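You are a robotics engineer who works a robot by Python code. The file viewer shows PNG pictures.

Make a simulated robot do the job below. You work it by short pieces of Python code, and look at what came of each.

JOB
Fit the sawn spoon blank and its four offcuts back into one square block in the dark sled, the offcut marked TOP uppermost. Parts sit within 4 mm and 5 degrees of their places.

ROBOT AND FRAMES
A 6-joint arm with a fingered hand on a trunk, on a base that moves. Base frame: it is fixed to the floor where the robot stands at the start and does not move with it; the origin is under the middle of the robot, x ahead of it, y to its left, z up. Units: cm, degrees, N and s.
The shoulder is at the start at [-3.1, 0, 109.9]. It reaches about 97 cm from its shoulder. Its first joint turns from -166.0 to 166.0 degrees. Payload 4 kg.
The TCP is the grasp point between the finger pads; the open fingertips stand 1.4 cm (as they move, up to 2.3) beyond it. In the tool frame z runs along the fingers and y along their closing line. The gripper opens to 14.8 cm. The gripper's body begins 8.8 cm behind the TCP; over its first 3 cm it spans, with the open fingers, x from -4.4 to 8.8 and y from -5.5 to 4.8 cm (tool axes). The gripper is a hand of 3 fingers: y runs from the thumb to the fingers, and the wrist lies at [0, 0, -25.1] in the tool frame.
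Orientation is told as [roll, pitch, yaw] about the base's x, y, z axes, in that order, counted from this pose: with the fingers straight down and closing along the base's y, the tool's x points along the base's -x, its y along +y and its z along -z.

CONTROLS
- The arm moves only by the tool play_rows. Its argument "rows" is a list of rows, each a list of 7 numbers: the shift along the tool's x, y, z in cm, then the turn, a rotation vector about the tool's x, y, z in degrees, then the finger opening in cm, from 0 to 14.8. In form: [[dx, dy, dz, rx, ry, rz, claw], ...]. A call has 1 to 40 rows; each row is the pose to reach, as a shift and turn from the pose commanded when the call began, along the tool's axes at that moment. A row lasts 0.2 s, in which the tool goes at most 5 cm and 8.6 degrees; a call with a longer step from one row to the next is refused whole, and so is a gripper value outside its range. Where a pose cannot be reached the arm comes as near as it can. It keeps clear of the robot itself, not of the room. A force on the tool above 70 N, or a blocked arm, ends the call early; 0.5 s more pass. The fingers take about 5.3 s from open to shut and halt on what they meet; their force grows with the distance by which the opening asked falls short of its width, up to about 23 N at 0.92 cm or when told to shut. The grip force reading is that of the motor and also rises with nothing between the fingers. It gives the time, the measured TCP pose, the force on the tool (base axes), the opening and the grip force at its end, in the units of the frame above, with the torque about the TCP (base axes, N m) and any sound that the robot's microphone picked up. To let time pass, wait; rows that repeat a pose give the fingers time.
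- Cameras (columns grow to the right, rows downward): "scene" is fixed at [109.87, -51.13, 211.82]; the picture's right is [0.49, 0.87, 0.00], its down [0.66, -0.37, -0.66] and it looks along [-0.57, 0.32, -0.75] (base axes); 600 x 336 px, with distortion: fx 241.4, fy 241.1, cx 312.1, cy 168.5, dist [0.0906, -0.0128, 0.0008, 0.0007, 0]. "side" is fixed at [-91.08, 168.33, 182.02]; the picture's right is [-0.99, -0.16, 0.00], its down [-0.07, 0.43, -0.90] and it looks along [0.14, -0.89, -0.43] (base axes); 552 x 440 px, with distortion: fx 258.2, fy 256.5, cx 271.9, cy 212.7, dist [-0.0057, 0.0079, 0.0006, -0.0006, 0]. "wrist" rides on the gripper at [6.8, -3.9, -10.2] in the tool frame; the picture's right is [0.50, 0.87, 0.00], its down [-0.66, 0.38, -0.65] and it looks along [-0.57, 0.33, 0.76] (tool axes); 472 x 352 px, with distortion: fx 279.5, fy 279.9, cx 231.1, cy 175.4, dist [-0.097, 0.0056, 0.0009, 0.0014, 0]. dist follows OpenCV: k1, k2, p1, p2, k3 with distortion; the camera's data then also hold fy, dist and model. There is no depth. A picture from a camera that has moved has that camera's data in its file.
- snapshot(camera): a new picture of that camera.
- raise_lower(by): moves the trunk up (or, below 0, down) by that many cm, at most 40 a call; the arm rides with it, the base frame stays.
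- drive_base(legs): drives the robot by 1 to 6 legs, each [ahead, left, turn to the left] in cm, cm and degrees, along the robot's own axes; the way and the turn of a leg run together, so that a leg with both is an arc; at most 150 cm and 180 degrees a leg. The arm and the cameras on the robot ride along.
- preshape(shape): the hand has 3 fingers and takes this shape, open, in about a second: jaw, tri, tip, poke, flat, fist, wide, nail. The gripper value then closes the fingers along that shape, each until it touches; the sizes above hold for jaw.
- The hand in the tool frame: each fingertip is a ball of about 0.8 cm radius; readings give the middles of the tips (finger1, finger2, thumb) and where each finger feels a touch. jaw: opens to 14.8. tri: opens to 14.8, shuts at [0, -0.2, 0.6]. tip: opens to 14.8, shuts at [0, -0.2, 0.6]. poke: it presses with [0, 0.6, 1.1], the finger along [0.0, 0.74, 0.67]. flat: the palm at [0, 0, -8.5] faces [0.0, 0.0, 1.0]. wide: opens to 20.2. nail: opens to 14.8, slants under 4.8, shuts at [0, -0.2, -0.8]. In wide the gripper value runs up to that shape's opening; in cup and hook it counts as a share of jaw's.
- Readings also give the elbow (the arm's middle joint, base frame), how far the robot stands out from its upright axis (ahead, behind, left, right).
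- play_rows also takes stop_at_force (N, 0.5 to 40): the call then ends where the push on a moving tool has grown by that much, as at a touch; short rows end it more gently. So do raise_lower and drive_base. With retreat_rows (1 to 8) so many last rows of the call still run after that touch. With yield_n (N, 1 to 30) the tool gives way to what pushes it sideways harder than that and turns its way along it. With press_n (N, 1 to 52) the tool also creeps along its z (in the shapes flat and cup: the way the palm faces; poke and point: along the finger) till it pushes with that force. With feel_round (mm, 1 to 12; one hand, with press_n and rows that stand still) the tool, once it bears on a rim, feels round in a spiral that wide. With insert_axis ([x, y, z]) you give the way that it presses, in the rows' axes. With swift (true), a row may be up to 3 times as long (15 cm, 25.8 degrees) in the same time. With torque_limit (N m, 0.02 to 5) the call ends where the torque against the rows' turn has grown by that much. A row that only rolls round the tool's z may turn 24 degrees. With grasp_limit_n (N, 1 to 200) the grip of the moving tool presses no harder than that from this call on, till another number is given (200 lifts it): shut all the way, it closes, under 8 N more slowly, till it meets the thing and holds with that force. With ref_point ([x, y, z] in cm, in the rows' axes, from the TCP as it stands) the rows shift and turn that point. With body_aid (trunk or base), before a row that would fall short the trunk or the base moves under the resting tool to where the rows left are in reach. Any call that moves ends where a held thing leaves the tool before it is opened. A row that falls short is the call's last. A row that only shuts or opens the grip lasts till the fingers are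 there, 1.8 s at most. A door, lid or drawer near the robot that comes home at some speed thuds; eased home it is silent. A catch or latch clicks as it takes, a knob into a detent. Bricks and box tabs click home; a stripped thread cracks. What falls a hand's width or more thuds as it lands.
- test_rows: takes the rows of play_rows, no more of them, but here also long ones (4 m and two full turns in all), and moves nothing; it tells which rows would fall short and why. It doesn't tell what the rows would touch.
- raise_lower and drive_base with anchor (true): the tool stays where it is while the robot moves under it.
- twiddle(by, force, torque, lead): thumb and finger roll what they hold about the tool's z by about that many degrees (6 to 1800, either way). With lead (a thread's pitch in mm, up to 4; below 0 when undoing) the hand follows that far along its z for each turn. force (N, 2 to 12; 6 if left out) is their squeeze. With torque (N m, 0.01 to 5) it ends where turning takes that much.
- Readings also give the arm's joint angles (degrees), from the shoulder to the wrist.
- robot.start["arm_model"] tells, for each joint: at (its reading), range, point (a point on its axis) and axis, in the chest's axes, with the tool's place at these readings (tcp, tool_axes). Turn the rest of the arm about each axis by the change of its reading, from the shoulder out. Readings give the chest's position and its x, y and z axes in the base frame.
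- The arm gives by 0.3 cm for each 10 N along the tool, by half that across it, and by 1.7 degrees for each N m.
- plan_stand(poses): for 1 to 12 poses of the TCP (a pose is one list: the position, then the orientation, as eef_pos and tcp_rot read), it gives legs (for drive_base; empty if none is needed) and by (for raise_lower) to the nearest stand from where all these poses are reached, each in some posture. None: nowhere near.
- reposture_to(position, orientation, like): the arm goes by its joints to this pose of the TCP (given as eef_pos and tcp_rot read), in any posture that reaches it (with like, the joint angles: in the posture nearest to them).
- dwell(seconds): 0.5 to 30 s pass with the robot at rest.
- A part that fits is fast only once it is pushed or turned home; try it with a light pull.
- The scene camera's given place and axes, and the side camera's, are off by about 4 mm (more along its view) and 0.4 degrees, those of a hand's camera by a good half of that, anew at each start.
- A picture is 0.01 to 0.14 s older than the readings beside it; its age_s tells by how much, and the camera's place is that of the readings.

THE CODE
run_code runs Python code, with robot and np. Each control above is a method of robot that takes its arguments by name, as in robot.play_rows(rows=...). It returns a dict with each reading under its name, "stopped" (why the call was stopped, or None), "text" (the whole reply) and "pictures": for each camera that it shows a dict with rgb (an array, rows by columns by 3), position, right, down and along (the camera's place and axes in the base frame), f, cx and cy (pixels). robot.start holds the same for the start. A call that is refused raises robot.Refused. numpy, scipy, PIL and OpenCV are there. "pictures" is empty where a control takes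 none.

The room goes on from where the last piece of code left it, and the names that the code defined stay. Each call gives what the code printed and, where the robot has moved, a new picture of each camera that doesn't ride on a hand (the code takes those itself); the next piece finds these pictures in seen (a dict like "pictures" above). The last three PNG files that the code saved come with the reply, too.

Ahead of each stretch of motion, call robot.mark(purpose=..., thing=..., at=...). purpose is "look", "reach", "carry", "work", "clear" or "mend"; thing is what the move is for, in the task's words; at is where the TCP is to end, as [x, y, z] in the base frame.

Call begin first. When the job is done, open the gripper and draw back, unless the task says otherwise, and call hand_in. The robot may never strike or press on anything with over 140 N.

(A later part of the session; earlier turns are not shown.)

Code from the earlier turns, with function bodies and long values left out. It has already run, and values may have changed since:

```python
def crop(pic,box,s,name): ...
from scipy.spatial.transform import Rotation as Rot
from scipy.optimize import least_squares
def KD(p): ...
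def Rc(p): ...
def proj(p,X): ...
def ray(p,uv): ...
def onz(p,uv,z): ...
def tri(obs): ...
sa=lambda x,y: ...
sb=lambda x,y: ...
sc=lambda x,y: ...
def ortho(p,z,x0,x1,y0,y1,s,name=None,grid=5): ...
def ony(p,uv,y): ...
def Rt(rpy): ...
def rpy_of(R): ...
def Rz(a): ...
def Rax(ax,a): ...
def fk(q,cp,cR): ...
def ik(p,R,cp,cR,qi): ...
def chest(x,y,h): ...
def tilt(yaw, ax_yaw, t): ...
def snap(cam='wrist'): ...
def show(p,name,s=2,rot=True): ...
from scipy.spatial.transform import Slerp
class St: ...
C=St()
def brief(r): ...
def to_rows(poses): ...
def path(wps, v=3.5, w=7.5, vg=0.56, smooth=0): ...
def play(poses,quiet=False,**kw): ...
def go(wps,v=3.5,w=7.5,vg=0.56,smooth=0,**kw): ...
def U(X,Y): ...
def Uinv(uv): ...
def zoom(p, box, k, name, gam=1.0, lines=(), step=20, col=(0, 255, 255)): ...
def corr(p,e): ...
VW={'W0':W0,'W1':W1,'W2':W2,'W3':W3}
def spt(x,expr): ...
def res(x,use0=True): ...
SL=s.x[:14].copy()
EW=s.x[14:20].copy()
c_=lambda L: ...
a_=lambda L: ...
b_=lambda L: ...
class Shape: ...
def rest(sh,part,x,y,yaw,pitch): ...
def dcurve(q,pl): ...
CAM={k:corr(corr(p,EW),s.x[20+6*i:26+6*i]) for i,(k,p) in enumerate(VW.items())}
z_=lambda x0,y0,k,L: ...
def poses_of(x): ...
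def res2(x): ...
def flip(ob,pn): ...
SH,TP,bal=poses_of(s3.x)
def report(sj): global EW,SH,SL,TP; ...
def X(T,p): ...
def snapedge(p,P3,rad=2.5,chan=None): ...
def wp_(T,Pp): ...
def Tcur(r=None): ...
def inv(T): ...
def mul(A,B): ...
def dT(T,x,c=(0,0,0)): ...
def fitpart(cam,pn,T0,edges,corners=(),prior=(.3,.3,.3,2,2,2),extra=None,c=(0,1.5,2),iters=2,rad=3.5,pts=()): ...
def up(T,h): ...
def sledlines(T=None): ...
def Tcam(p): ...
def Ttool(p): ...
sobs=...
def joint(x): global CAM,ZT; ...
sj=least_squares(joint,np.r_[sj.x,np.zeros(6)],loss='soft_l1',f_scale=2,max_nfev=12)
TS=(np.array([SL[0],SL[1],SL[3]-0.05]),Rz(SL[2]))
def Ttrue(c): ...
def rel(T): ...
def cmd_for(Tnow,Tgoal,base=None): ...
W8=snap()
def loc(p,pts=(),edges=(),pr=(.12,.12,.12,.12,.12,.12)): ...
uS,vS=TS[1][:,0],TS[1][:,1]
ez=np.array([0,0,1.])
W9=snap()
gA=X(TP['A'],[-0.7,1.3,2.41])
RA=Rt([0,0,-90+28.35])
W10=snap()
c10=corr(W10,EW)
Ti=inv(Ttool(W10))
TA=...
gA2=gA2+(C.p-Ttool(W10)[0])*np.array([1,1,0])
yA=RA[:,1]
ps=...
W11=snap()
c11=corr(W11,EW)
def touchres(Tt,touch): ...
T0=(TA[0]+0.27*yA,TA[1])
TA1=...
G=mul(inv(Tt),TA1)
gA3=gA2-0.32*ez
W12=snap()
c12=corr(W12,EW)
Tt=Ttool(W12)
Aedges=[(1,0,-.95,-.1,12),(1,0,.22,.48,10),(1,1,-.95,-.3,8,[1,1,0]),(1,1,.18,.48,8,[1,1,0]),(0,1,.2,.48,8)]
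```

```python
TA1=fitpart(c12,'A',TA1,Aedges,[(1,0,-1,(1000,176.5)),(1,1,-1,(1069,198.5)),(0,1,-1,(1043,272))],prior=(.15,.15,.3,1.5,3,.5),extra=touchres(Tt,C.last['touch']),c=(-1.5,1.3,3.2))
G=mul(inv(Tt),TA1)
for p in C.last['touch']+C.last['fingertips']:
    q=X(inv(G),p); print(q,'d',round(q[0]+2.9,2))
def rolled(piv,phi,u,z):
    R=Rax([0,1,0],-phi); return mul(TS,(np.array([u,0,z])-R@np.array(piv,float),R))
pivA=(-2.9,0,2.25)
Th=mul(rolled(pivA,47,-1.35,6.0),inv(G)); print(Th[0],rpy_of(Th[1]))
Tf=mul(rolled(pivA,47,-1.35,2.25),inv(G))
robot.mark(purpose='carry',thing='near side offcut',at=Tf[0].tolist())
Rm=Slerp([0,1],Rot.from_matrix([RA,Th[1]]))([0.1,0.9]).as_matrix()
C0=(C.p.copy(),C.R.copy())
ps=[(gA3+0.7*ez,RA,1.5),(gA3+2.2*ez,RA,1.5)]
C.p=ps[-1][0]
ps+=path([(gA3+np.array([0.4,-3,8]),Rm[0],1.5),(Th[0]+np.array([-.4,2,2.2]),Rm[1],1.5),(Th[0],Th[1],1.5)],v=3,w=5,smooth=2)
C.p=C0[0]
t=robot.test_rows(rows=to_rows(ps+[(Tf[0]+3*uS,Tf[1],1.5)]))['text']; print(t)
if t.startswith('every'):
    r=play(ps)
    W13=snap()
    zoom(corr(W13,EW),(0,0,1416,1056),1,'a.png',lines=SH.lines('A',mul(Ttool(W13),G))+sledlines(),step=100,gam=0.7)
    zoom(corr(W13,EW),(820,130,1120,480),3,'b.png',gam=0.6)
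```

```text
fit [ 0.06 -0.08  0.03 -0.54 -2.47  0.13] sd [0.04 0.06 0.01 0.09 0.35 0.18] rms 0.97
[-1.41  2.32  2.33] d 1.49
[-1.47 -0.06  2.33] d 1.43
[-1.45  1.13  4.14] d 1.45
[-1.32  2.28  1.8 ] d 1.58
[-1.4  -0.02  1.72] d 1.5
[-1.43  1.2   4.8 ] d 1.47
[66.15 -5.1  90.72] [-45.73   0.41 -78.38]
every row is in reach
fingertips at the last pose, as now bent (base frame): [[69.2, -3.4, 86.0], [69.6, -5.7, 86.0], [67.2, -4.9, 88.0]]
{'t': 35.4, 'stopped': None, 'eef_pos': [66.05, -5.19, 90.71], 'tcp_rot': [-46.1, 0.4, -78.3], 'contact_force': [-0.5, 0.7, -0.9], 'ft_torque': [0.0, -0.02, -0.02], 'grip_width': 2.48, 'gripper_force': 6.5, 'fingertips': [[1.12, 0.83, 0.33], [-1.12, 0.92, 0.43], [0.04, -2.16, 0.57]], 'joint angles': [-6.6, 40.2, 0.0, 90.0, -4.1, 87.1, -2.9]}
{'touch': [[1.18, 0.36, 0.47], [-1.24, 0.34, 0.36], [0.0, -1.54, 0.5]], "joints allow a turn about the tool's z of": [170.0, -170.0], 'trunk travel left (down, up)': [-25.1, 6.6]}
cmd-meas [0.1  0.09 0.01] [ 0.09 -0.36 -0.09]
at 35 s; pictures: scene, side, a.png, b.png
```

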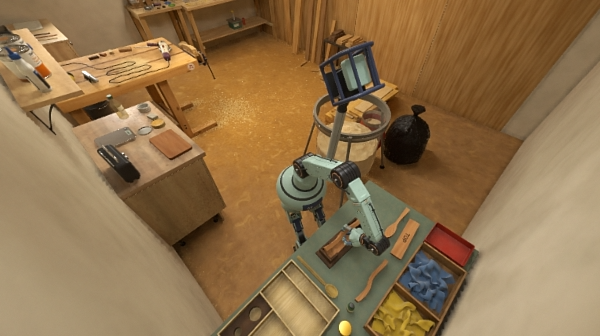

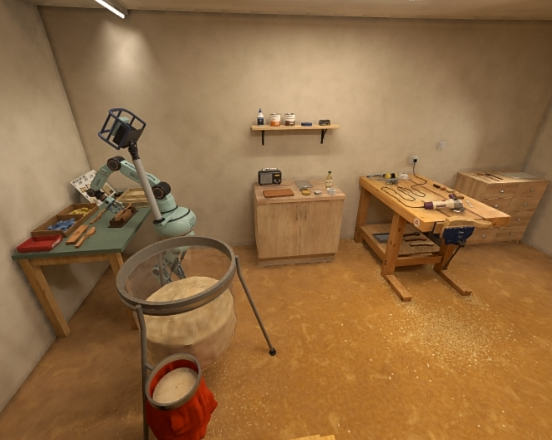

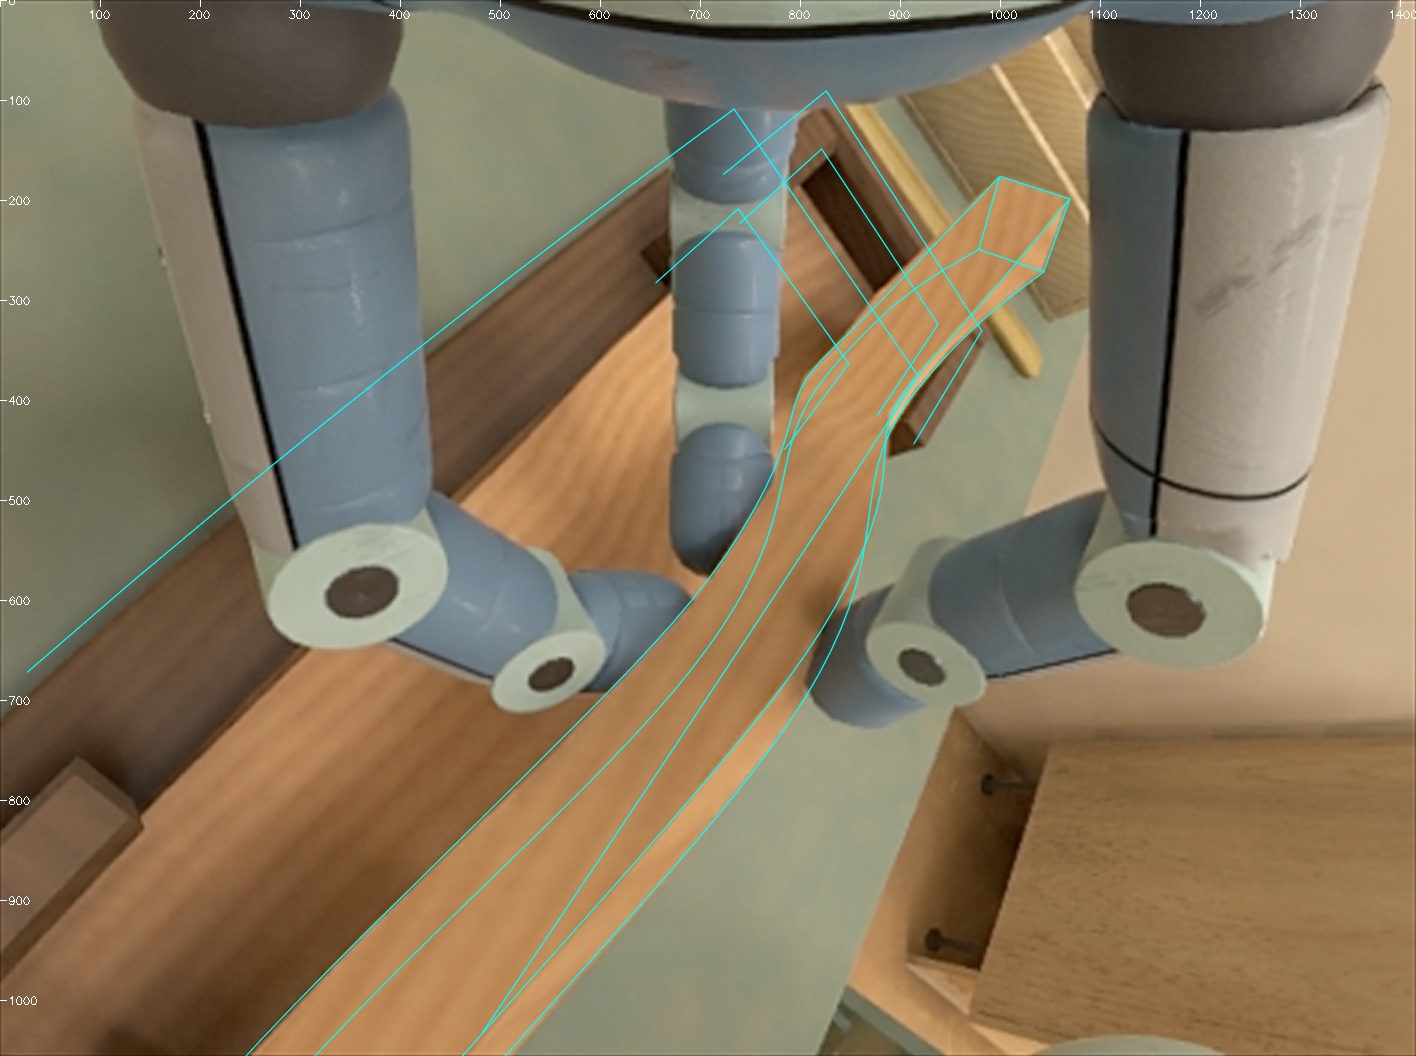

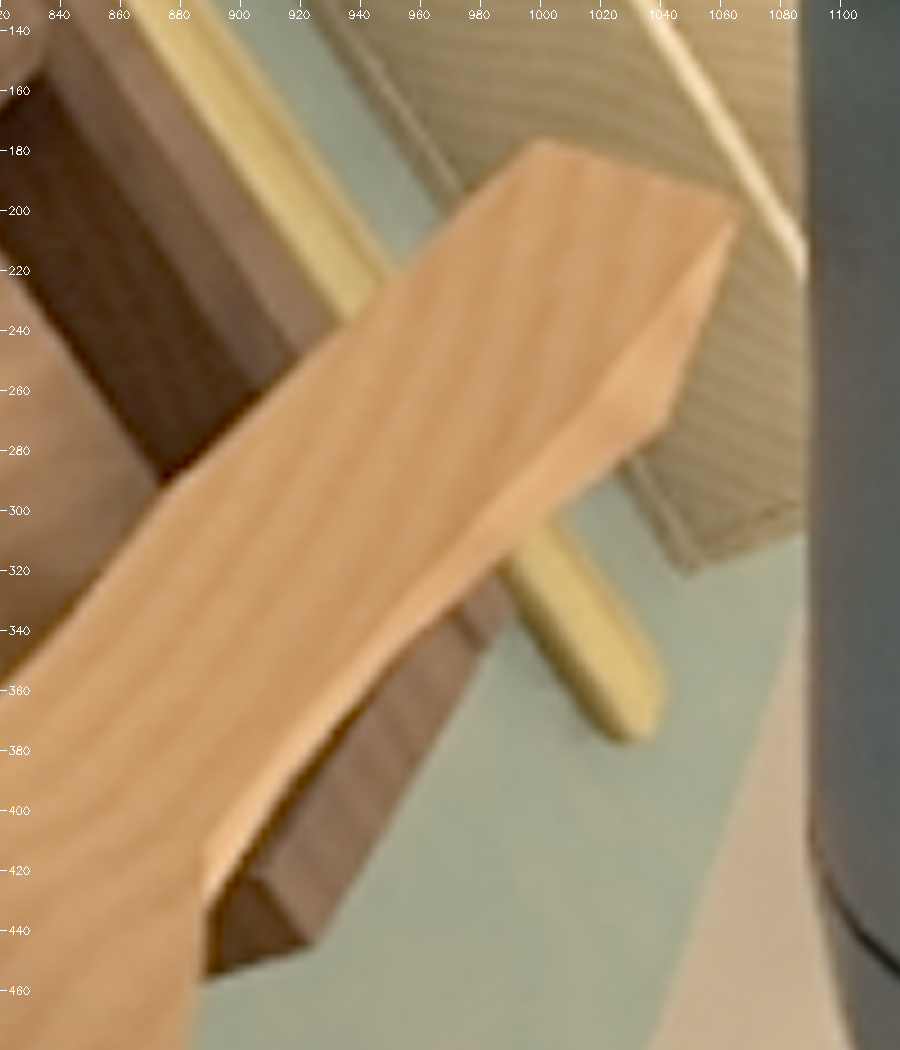

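```python
c13=corr(W13,EW)
def wall(sg,su): return [np.array([spt(SL,e) for e in (f'{su}*o,{sg}*c,0',f'{su}*o,{sg}*c,H',f'{su}*(a+.3),{sg}*c,H',f'{su}*a,{sg}*c,H-hc',f'{su}*a,{sg}*c,0',f'{su}*o,{sg}*c,0')])]
zoom(c13,(0,680,240,960),4,'a.png',gam=0.6,lines=wall(1,1))
zoom(c13,(600,80,900,330),4,'b.png',gam=0.6,lines=wall(-1,1))
zoom(corr(W9,EW),(800,220,1220,580),3,'c.png',gam=0.6)
```

```text
at 35 s; pictures: a.png, b.png, c.png
```

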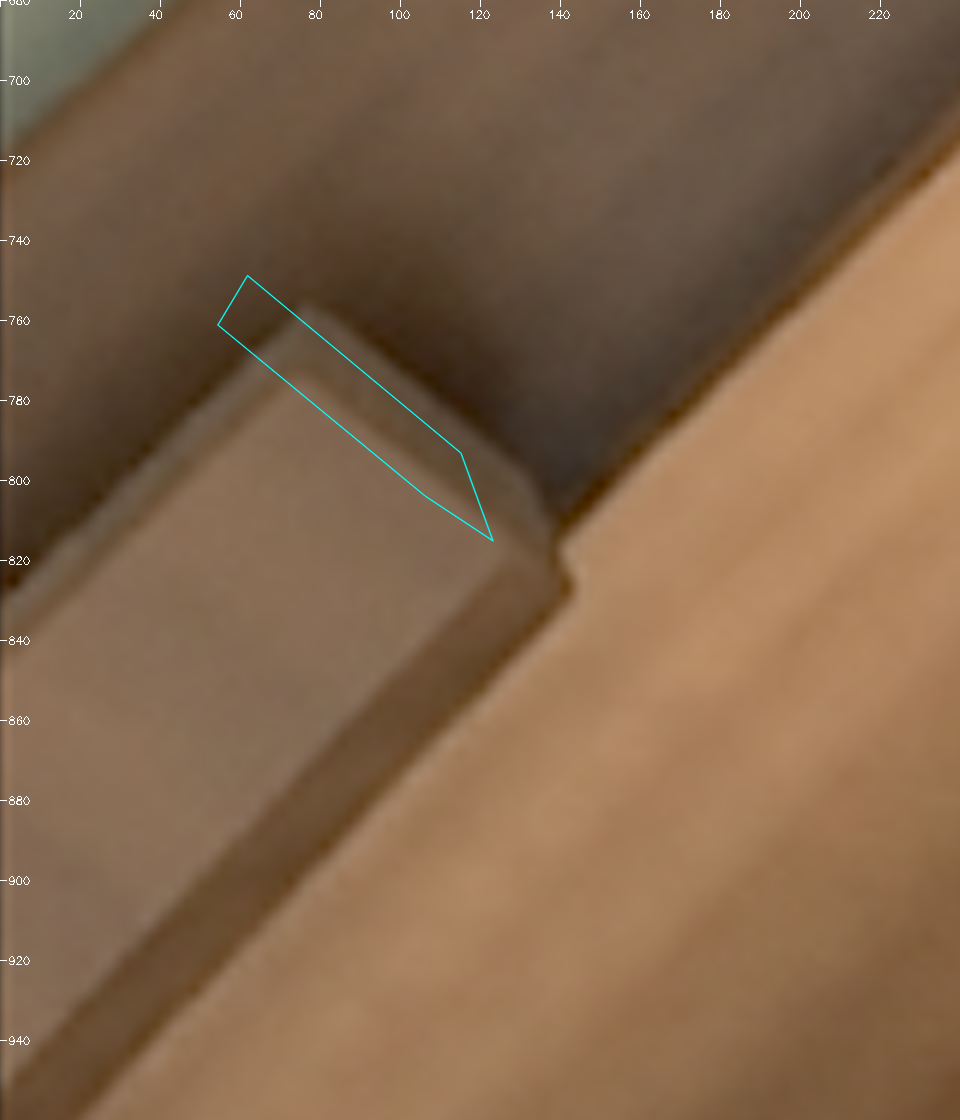

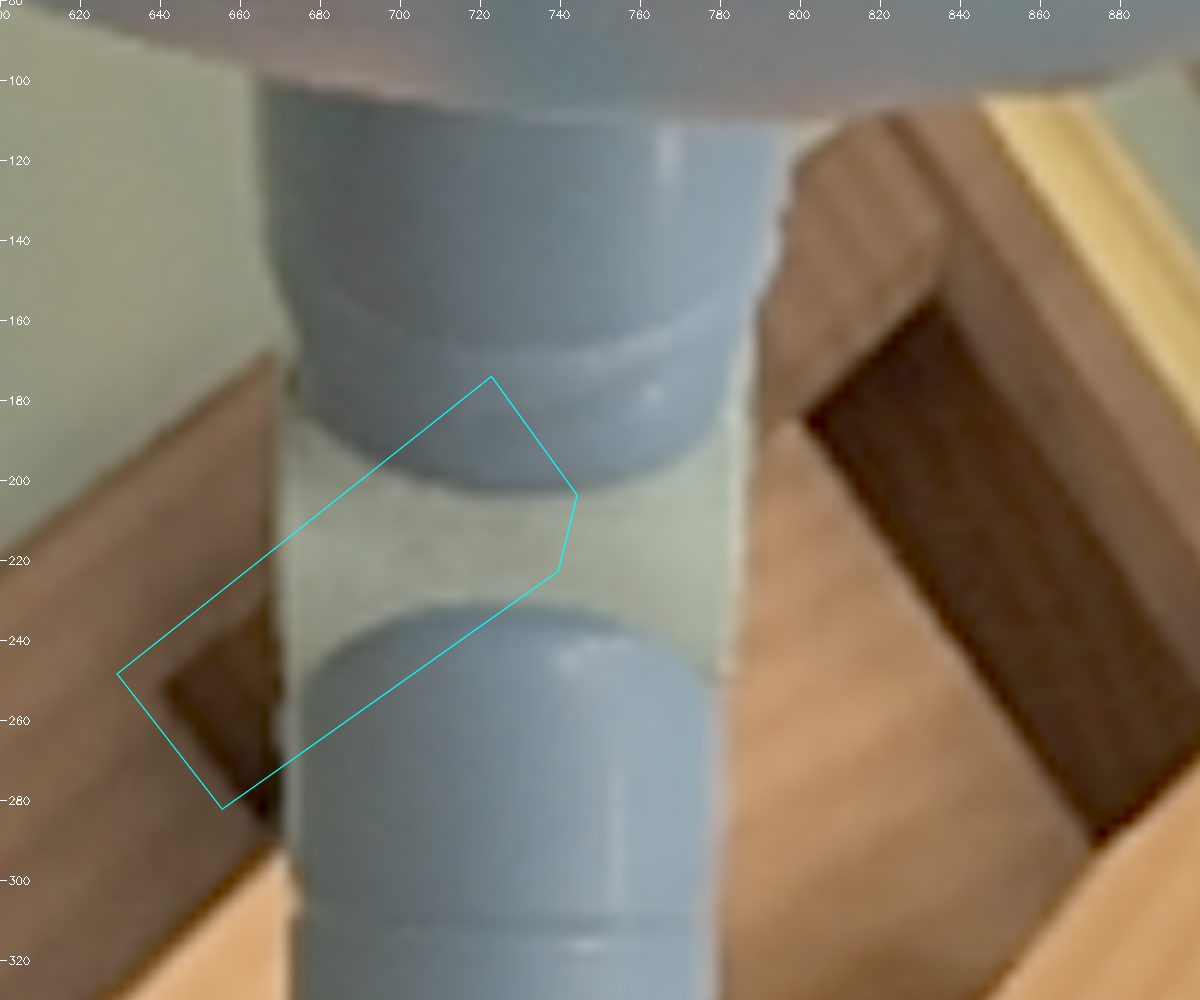

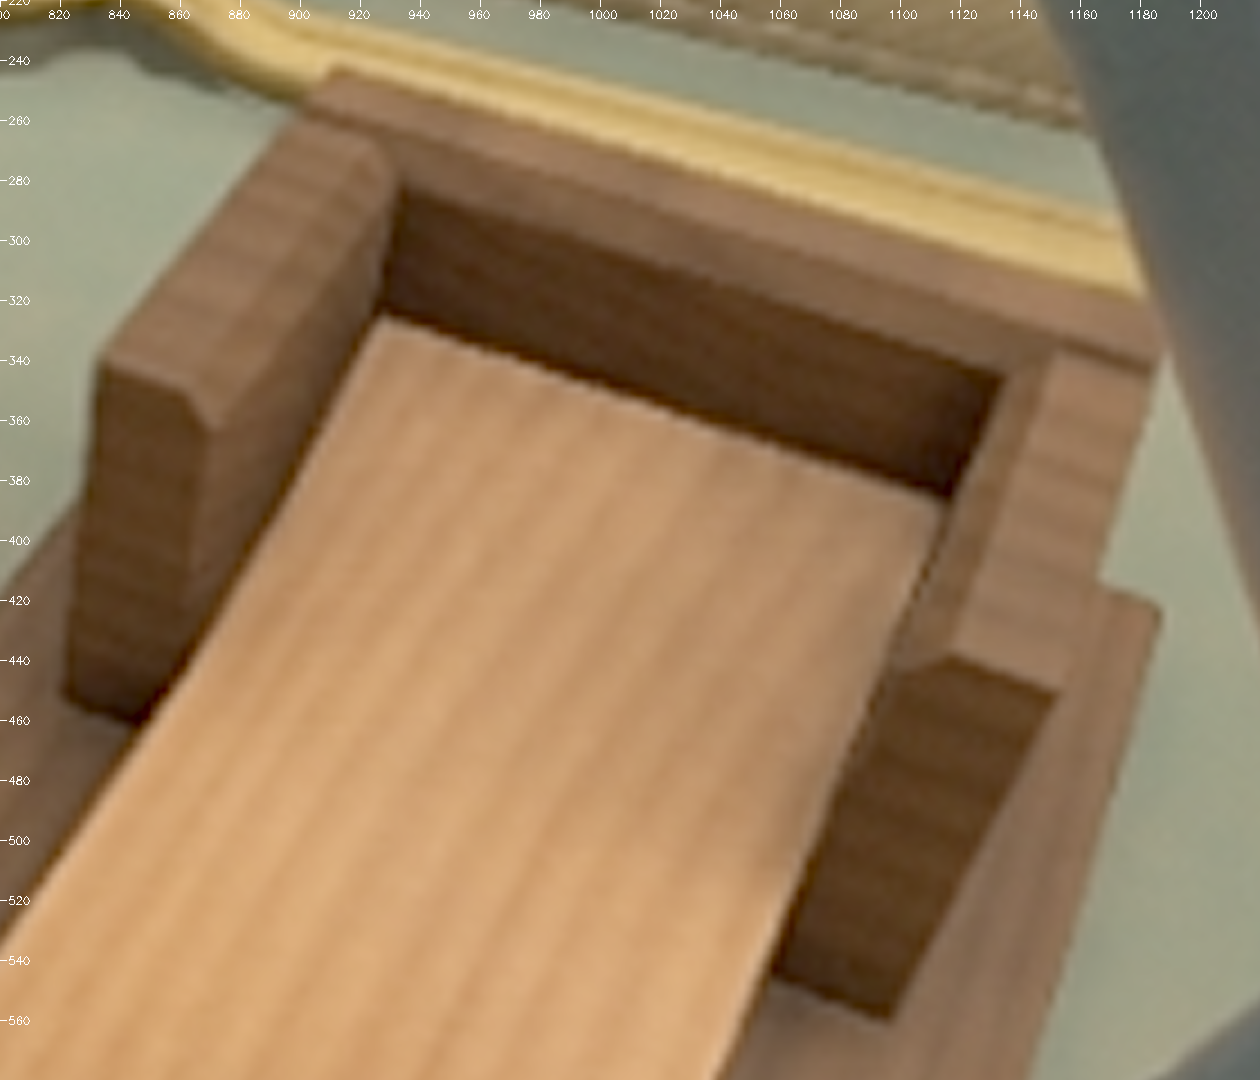

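```python
VW['W8']=W8; VW['W9']=W9; VW['W13']=W13
sobs+=[('W8',)+a for a in [('o,c,H',178,795),('o,-c,H',861,141),('o,-c,0',845,298),('-o,-c,0',1185,412),('-a,-c,0',1135,398)]]
sobs+=[('W9',)+a for a in [('o,-p,H',911.7,241.3),('o,-c,H',832.7,340),('o,-c,0',820.7,453.3),('a,-c,H-hc',869.3,363.3),('a,-b,H-hc',934,281.3),('-a,-b,H-hc',1136,345.3),('-o,-c,H',1153.3,451.3),('-o,-c,0',1097.3,561),('-a,-c,0',1056,546.7),('-A,-B,0',1188,422),('o,c,H',347,934)]]
sobs+=[('W13',)+a for a in [('o,c,0',76.5,754.5),('o,c,H',74.5,773),('a,c,0',132,799),('a,c,H-hc',143.5,828),('o,-c,0',639.5,251),('a,-b,H-hc',834.5,153),('-o,-c,H',925,445),('-o,-p,H',991.3,334)]]
sj=least_squares(joint,np.r_[sj.x,np.zeros(18)],loss='soft_l1',f_scale=2,max_nfev=12); report(sj)
TS=(np.array([SL[0],SL[1],SL[3]]),Rz(SL[2])); uS,vS=TS[1][:,0],TS[1][:,1]
c13=CAM['W13']; Tt=Ttrue(c13); print(Tt[0],rpy_of(Tt[1]),'cmd',C.p,rpy_of(C.R),'cam',Ttool(W13)[0])
Tbot=fitpart(CAM['W9'],'bot',TS,[(1,1,-.95,.6,24),(0,1,-.6,.6,16,[1,1,0])],[(1,1,-1,(927,324.5)),(0,1,-1,(1116,387))],prior=(.15,.2,.02,.05,.05,.5),c=(0,0,0)); print('bottom',rel(Tbot))
TA2=fitpart(c13,'A',mul(Tt,G),[(0,1,.2,.48,8)],[(1,0,-1,(1000,176)),(1,1,-1,(1068,198)),(0,1,-1,(1042,272))],prior=(.05,.05,.05,.3,1,.3),extra=touchres(Tt,C.last['touch']),c=(-1.5,1.3,3.2))
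def info(T,pn,piv):
    Q=mul(inv(TS),T)
    print('rot',np.degrees(Rot.from_matrix(Q[1]).as_rotvec()),'pivot line',X(Q,(piv[0],-13,piv[2])),X(Q,(piv[0],0,piv[2])),X(Q,(piv[0],13,piv[2])))
    Z=wp_(Q,SH.allpts(pn))
    for nm,m in (('bowl',Z[:,1]<-8.5),('mid',abs(Z[:,1]-1.3)<3),('handle',Z[:,1]>8.5)): print(nm,'min',Z[m].min(0),'max',Z[m].max(0))
    print('gap over bottom',(Z[:,2]-SH.zb(np.clip(Z[:,1]/13,-1,1))).min().round(2))
def tips(Tt,r=None): return wp_(mul(inv(TS),Tt),np.array((r or C.last)['fingertips']))
info(TA2,'A',pivA); print(tips(Tt))
```

```text
cost 181.37499492464426 606 ZT 82.07797543069421
{'cx': 66.68, 'cy': -6.16, 'yaw': 12.24, 'zf': 83.41, 'hb': 1.33, 'a': 3.03, 'b': 13.19, 'o': 4.18, 'p': 14.28, 'H': 4.11, 'c': 8.54, 'A': 5.47, 'B': 15.92, 'hc': 0.39}
EW [ 0.25  0.14 -0.23  0.11 -0.18  0.06]
[[ 0.01  0.02 -0.    0.02 -0.06 -0.09]
 [ 0.01  0.01 -0.02  0.01 -0.05  0.04]
 [ 0.    0.06  0.1   0.01  0.04 -0.01]
 [ 0.01  0.   -0.11  0.02  0.07 -0.03]
 [ 0.04 -0.06  0.01 -0.02 -0.08  0.06]
 [-0.05  0.03 -0.   -0.02  0.1  -0.01]
 [-0.06 -0.01  0.1   0.05 -0.05  0.03]
 [ 0.02 -0.05 -0.14  0.04  0.03  0.  ]
 [ 0.09  0.02  0.   -0.09 -0.02  0.02]]
[25.99  5.79  5.33]
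[-12.99 -10.11  -7.22  -4.33  -1.44   1.44   4.33   7.22  10.11  12.99]
[[2.24 1.4  1.01 1.07 1.92 2.25 1.94 1.41 0.99 0.94]
 [1.84 1.97 1.93 1.9  1.87 1.86 1.86 1.89 1.9  1.9 ]
 [0.7  1.96 2.27 1.78 0.86 0.75 0.85 1.06 1.18 1.15]]
[[ 51.27  21.9  194.07   0.  ]
 [ 65.32  28.02  28.42  -0.  ]
 [ 72.38  27.8   17.29   0.03]
 [ 81.81  24.96  22.9    0.07]
 [ 92.32  -4.13  18.79  -0.36]]
[66.06 -5.24 90.76] [-46.17   0.51 -78.38] cmd [66.15 -5.1  90.72] [-45.73   0.41 -78.38] cam [66.02 -5.29 90.82]
fit [-0.02 -0.09  0.01 -0.01  0.   -0.02] sd [0.01 0.06 0.02 0.05 0.05 0.07] rms 0.32
bottom (array([-0.02, -0.09,  0.01]), array([-0.01,  0.  , -0.02]))
fit [ 0.12 -0.04 -0.01  0.14 -1.04  0.46] sd [0.09 0.06 0.02 0.11 0.78 0.35] rms 1.12
rot [  0.03 -47.6    0.4 ] pivot line [ -1.26 -13.16   5.81] [-1.34 -0.16  5.78] [-1.43 12.84  5.75]
bowl min [ -2.61 -13.16   5.05] max [ 0.19 -8.65  8.64]
mid min [-2.72 -1.67  5.56] max [0.25 3.85 8.59]
handle min [-1.96  8.83  4.87] max [ 0.68 12.84  7.53]
gap over bottom 3.53
[[-0.06  2.16  6.54]
 [-0.1  -0.08  6.38]
 [-2.32  1.09  8.52]]
at 35 s; pictures: none, as the robot has not moved
```

```python
c12=corr(W12,EW); T12=Ttool(W12)
touch=np.mean([[[1.16,.3,.44],[-1.22,.31,.47],[-.03,-1.5,.55]],C.last['touch']],0)
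TA1=fitpart(c12,'A',(TP['A'][0]+0.25*yA,TP['A'][1]),Aedges,[(1,0,-1,(1000,176.5)),(1,1,-1,(1069,198.5)),(0,1,-1,(1043,272))],prior=(.08,.12,.3,1.5,1.0,.3),extra=touchres(T12,touch),c=(-1.5,1.3,3.2),iters=3)
G=mul(inv(T12),TA1); print(G)
print(wp_(inv(G),np.array(C.last['fingertips'])))
TA2=mul(Tt,G); info(TA2,'A',pivA); print(tips(Tt))
zoom(c13,(0,0,1416,1056),1,'a.png',lines=SH.lines('A',TA2)+sledlines()+wall(1,1),step=100,gam=0.7)
```

```text
fit [-0.07  0.02 -0.05  0.02 -2.47  0.68] sd [0.04 0.06 0.01 0.09 0.35 0.18] rms 1.06
(array([-1.14,  2.56, -1.41]), array([[ 0.01,  1.  , -0.  ],
       [-0.05, -0.  , -1.  ],
       [-1.  ,  0.01,  0.05]]))
[[-1.64  2.28  1.8 ]
 [-1.76  0.04  1.72]
 [-1.75  1.21  4.8 ]]
rot [  0.29 -46.42  -0.23] pivot line [ -1.28 -13.11   5.84] [-1.26 -0.11  5.92] [-1.24 12.89  6.  ]
bowl min [ -2.61 -13.12   5.1 ] max [ 0.2  -8.6   8.66]
mid min [-2.6  -1.63  5.68] max [0.35 3.89 8.74]
handle min [-1.8   8.87  5.09] max [ 0.87 12.89  7.73]
gap over bottom 3.6
[[-0.06  2.16  6.54]
 [-0.1  -0.08  6.38]
 [-2.32  1.09  8.52]]
at 35 s; pictures: a.png
```

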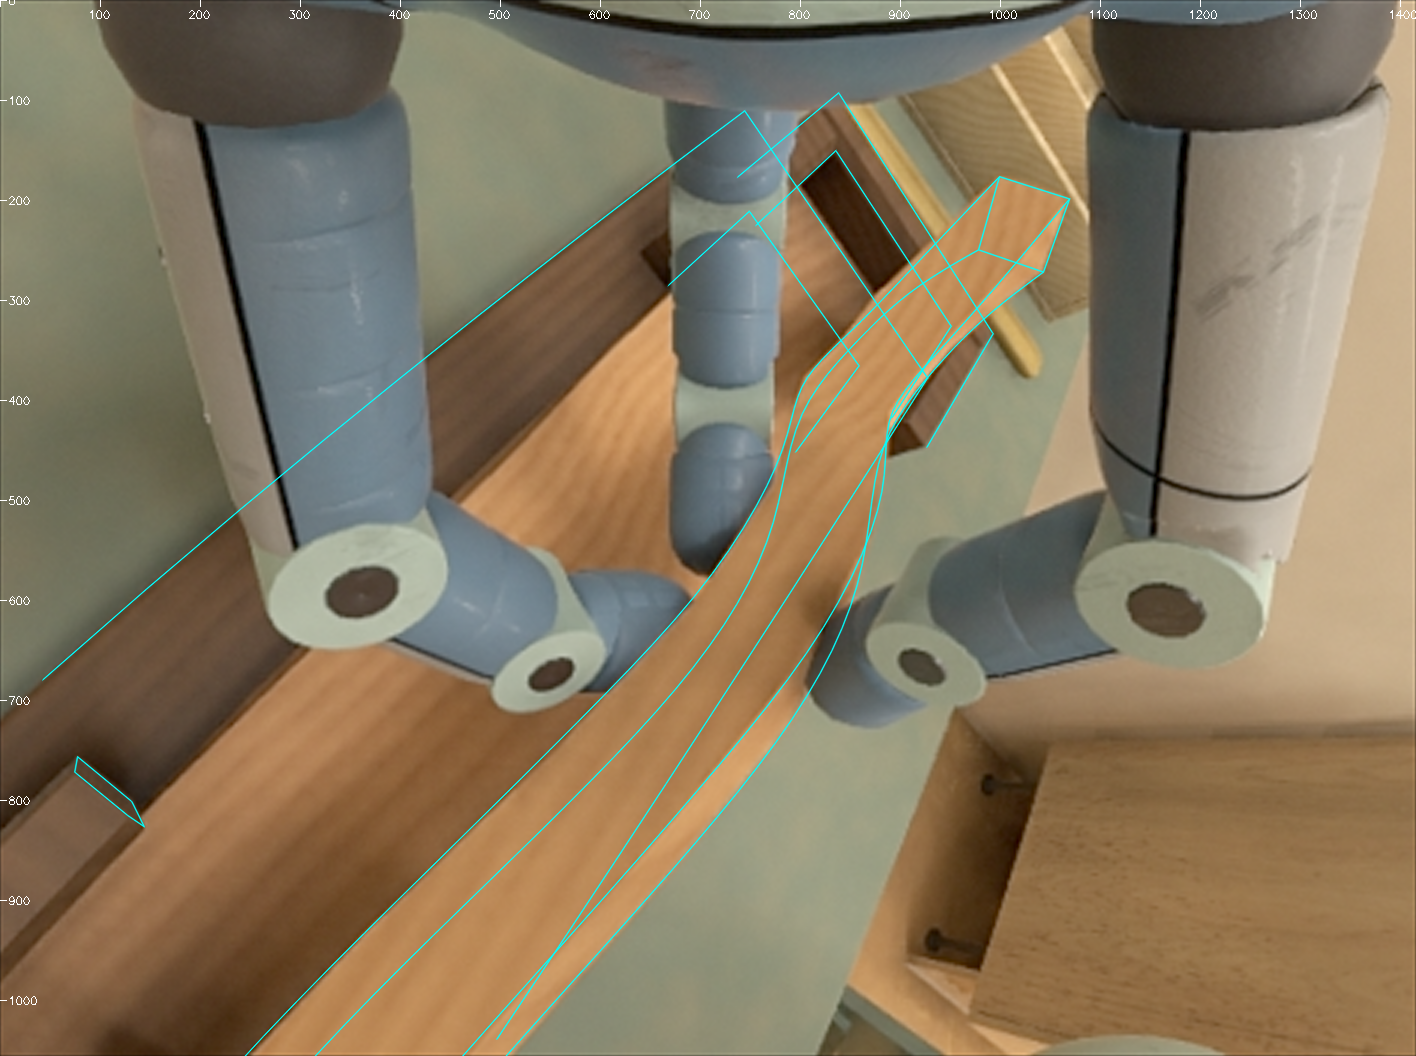

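```python
def shiftv(T,dv): return (T[0]+dv*vS,T[1])
b1=cmd_for(TA2,shiftv(rolled(pivA,49,-1.3,5.3),-0.02)); b2=cmd_for(TA2,shiftv(rolled(pivA,53,-1.3,2.37),-0.04))
print(tips(cmd_for(TA2,rolled(pivA,53,-1.3,2.37),Tt)))
OFF=C.p-Tt[0]; print('cmd-true',OFF)
robot.mark(purpose='carry',thing='near side offcut',at=b2[0].tolist())
r=go([(*b1,1.5),(*b2,1.5)],v=0.5,stop_at_force=4)
W14=snap(); c14=corr(W14,EW)
zoom(c14,(0,0,1416,1056),1,'a.png',lines=SH.lines('A',mul(Ttool(W14),G))+sledlines()+wall(1,1)+wall(-1,1)+wall(-1,-1),step=100,gam=0.7)
info(mul(Ttool(W14),G),'A',pivA); print(tips(Ttool(W14)),tips(Tcur()))
```

```text
[[-0.18  2.28  3.11]
 [-0.19  0.04  2.96]
 [-2.65  1.21  4.82]]
cmd-true [ 0.09  0.13 -0.04]
{'t': 37.6, 'stopped': "stopped in row 7: the force on the tool changed by as much as was asked; the commanded pose now lies on the row's line, as far along as the tool got", 'eef_pos': [65.9, -5.18, 87.36], 'tcp_rot': [-39.3, 0.0, -78.2], 'contact_force': [-0.2, 0.1, 0.7], 'ft_torque': [-0.02, 0.0, 0.0], 'grip_width': 2.47, 'gripper_force': 7.0, 'fingertips': [[1.12, 0.83, 0.33], [-1.12, 0.92, 0.43], [0.04, -2.16, 0.57]], 'joint angles': [-6.7, 39.1, 0.0, 95.5, -4.2, 75.9, -2.4]}
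{'touch': [[1.13, 0.35, 0.42], [-1.15, 0.37, 0.49], [-0.01, -1.55, 0.51]], "joints allow a turn about the tool's z of": [170.0, -170.0], 'trunk travel left (down, up)': [-25.1, 6.6], 'stopped in row 7': "the force on the tool changed by as much as was asked; the commanded pose now lies on the row's line, as far along as the tool got"}
cmd-meas [0. 0. 0.] [0. 0. 0.]
rot [ -0.11 -53.13   0.14] pivot line [ -1.35 -13.04   2.43] [-1.37 -0.04  2.39] [-1.38 12.96  2.36]
bowl min [ -2.82 -13.03   1.75] max [-0.06 -8.53  5.25]
mid min [-2.85 -1.54  2.19] max [0.1  3.96 5.19]
handle min [-1.99  8.95  1.57] max [ 0.68 12.96  4.18]
gap over bottom 0.14
[[-0.25  2.24  3.12]
 [-0.26  0.    2.99]
 [-2.72  1.18  4.84]] [[-0.12  2.24  3.17]
 [-0.13  0.    3.04]
 [-2.59  1.18  4.88]]
at 38 s; pictures: scene, side, a.png
```

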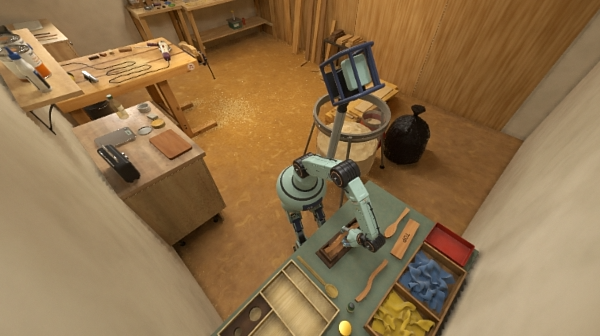

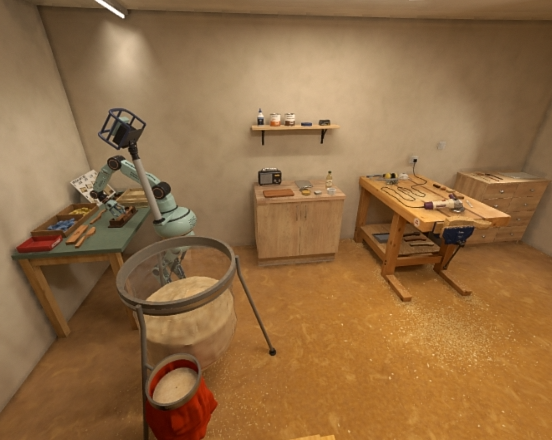

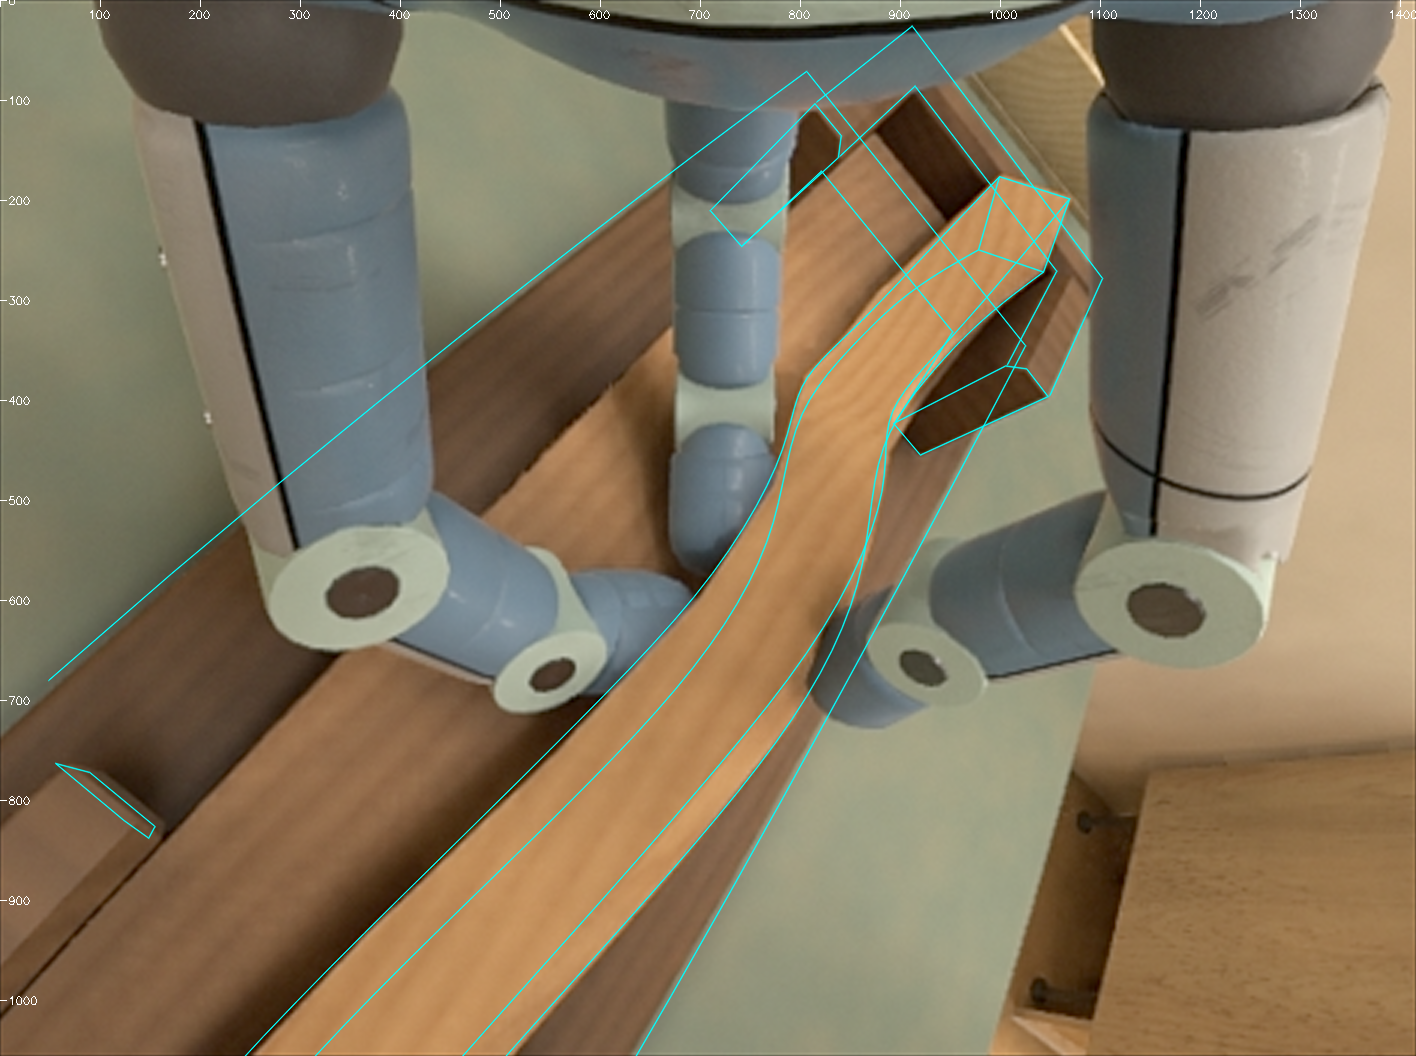

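```python
Tn=Ttool(W14); C.p=(Tn[0]+Tcur()[0]+b2[0]-OFF+0.04*ez)/3; C.R=Tn[1]
def bytips(Tb_,F,v):
    Tb_=np.array(Tb_,float);F=np.array(F,float); d=F-Tb_; D=np.linalg.norm(d); th=np.degrees(np.arctan2(-d[1],d[0])); rr=D/1.5
    R=tilt(SL[2]-90,SL[2],th)
    return (X(TS,(Tb_[0],v,Tb_[1]))-R@np.array([0,-rr,0.6]),R,2*(rr-0.8))
ps=[bytips((-2.8,4.85),(-0.05,3.06),1.15)]+[bytips((-2.85,4.8),F,1.15) for F in [(0.15,3.04),(0.4,3.0),(0.7,2.98),(1.0,2.95),(1.3,2.92),(1.6,2.9),(1.85,2.88)]]
print(np.array(to_rows(ps)))
robot.mark(purpose='work',thing='near side offcut',at=ps[-1][0].tolist())
r=play(ps)
W15=snap(); c15=corr(W15,EW)
zoom(c15,(0,0,1416,1056),1,'a.png',lines=SH.lines('A',rolled(pivA,0,-1.33,2.25))+wall(1,1)+wall(-1,1)+wall(-1,-1),step=100,gam=0.7)
print(tips(Ttool(W15)))
```

```text
[[  0.03  -0.16  -0.16  -6.4   -0.31  -0.31   2.77]
 [  0.03  -0.08  -0.21  -9.07  -0.3   -0.32   3.04]
 [  0.03   0.05  -0.29 -10.48  -0.3   -0.33   3.35]
 [  0.03   0.2   -0.41 -12.32  -0.3   -0.33   3.72]
 [  0.03   0.35  -0.52 -13.8   -0.29  -0.33   4.1 ]
 [  0.03   0.5   -0.62 -15.09  -0.29  -0.34   4.47]
 [  0.04   0.65  -0.74 -16.34  -0.28  -0.34   4.85]
 [  0.04   0.78  -0.83 -17.24  -0.28  -0.34   5.17]]
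{'t': 39.7, 'stopped': None, 'eef_pos': [66.96, -4.91, 87.59], 'tcp_rot': [-22.3, 0.3, -77.6], 'contact_force': [-0.4, -0.9, 2.9], 'ft_torque': [0.13, 0.03, 0.05], 'grip_width': 5.23, 'gripper_force': 0.0, 'fingertips': [[3.18, 1.67, 0.6], [-2.92, 1.68, 0.57], [-0.02, -3.37, 0.65]], 'joint angles': [-6.2, 29.2, 0.0, 107.6, -3.6, 56.8, -3.5]}
{'touch': [[2.82, 2.1, 1.55], None, None], "joints allow a turn about the tool's z of": [170.0, -170.0], 'trunk travel left (down, up)': [-25.1, 6.6]}
cmd-meas [-0.02 -0.02 -0.11] [-0.28 -0.14 -0.16]
[[ 1.75  4.5   3.08]
 [ 1.79 -1.6   3.08]
 [-2.92  1.27  4.96]]
at 40 s; pictures: scene, side, a.png
```

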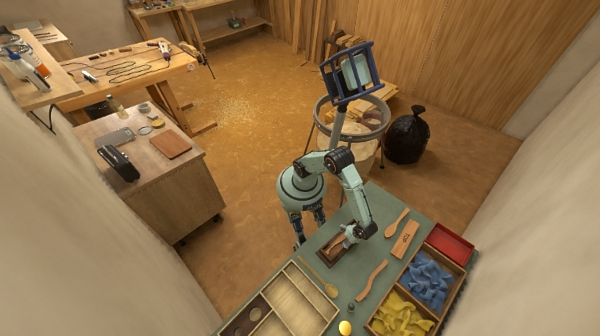

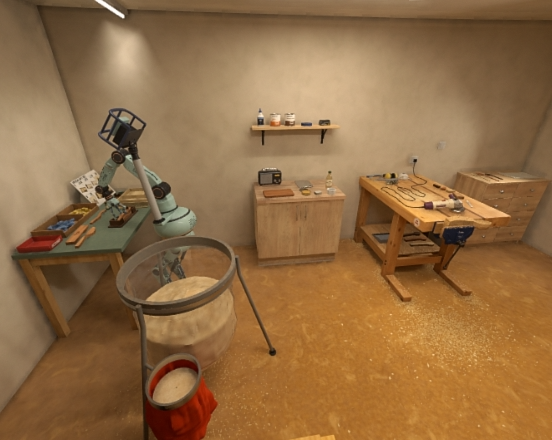

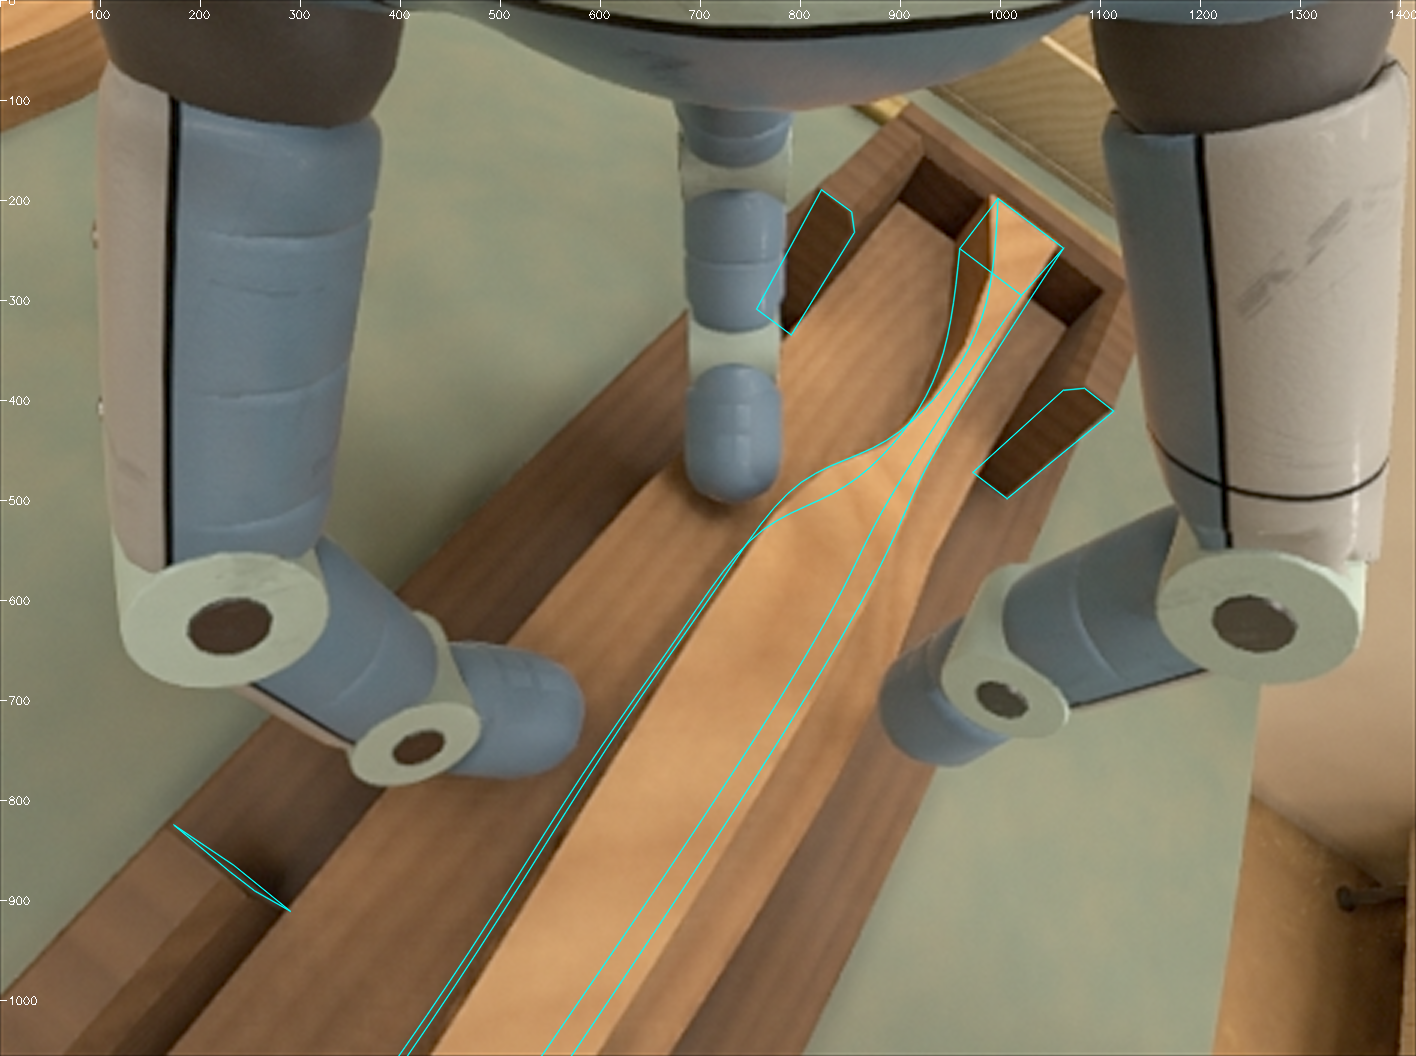

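```python
p0=C.p.copy()
robot.mark(purpose='work',thing='near side offcut',at=(p0-2.02*uS+0.3*ez).tolist())
ps=[(p0-d*uS+0.3*ez,C.R,C.g) for d in (0.1,0.45,0.8,1.15,1.45,1.7,1.88,2.02)]
r=play(ps,stop_at_force=5)
W16=snap(); c16=corr(W16,EW)
zoom(c16,(0,0,1416,1056),1,'a.png',lines=SH.lines('A',rolled(pivA,0,-3.03,2.25))+wall(1,1)+wall(-1,1)+wall(-1,-1),step=100,gam=0.7)
zoom(c16,(0,0,1416,1056),1,'b.png',step=100,gam=0.7)
print(tips(Ttool(W16)))
```

```text
{'t': 41.6, 'stopped': None, 'eef_pos': [65.15, -5.28, 87.77], 'tcp_rot': [-22.5, 0.1, -77.7], 'contact_force': [0.4, 0.2, 0.3], 'ft_torque': [-0.01, -0.01, 0.03], 'grip_width': 5.12, 'gripper_force': 0.1, 'fingertips': [[2.83, 1.65, 0.66], [-2.96, 1.73, 0.57], [-0.02, -3.37, 0.65]], 'joint angles': [-6.1, 27.1, 0.0, 111.6, -3.9, 55.0, -3.4]}
{"joints allow a turn about the tool's z of": [170.0, -170.0], 'trunk travel left (down, up)': [-25.1, 6.6]}
cmd-meas [-0.19 -0.08  0.01] [-0.04 -0.29 -0.06]
[[-0.2   4.01  3.13]
 [-0.09 -1.78  3.16]
 [-4.83  1.15  5.05]]
at 42 s; pictures: scene, side, a.png, b.png
```

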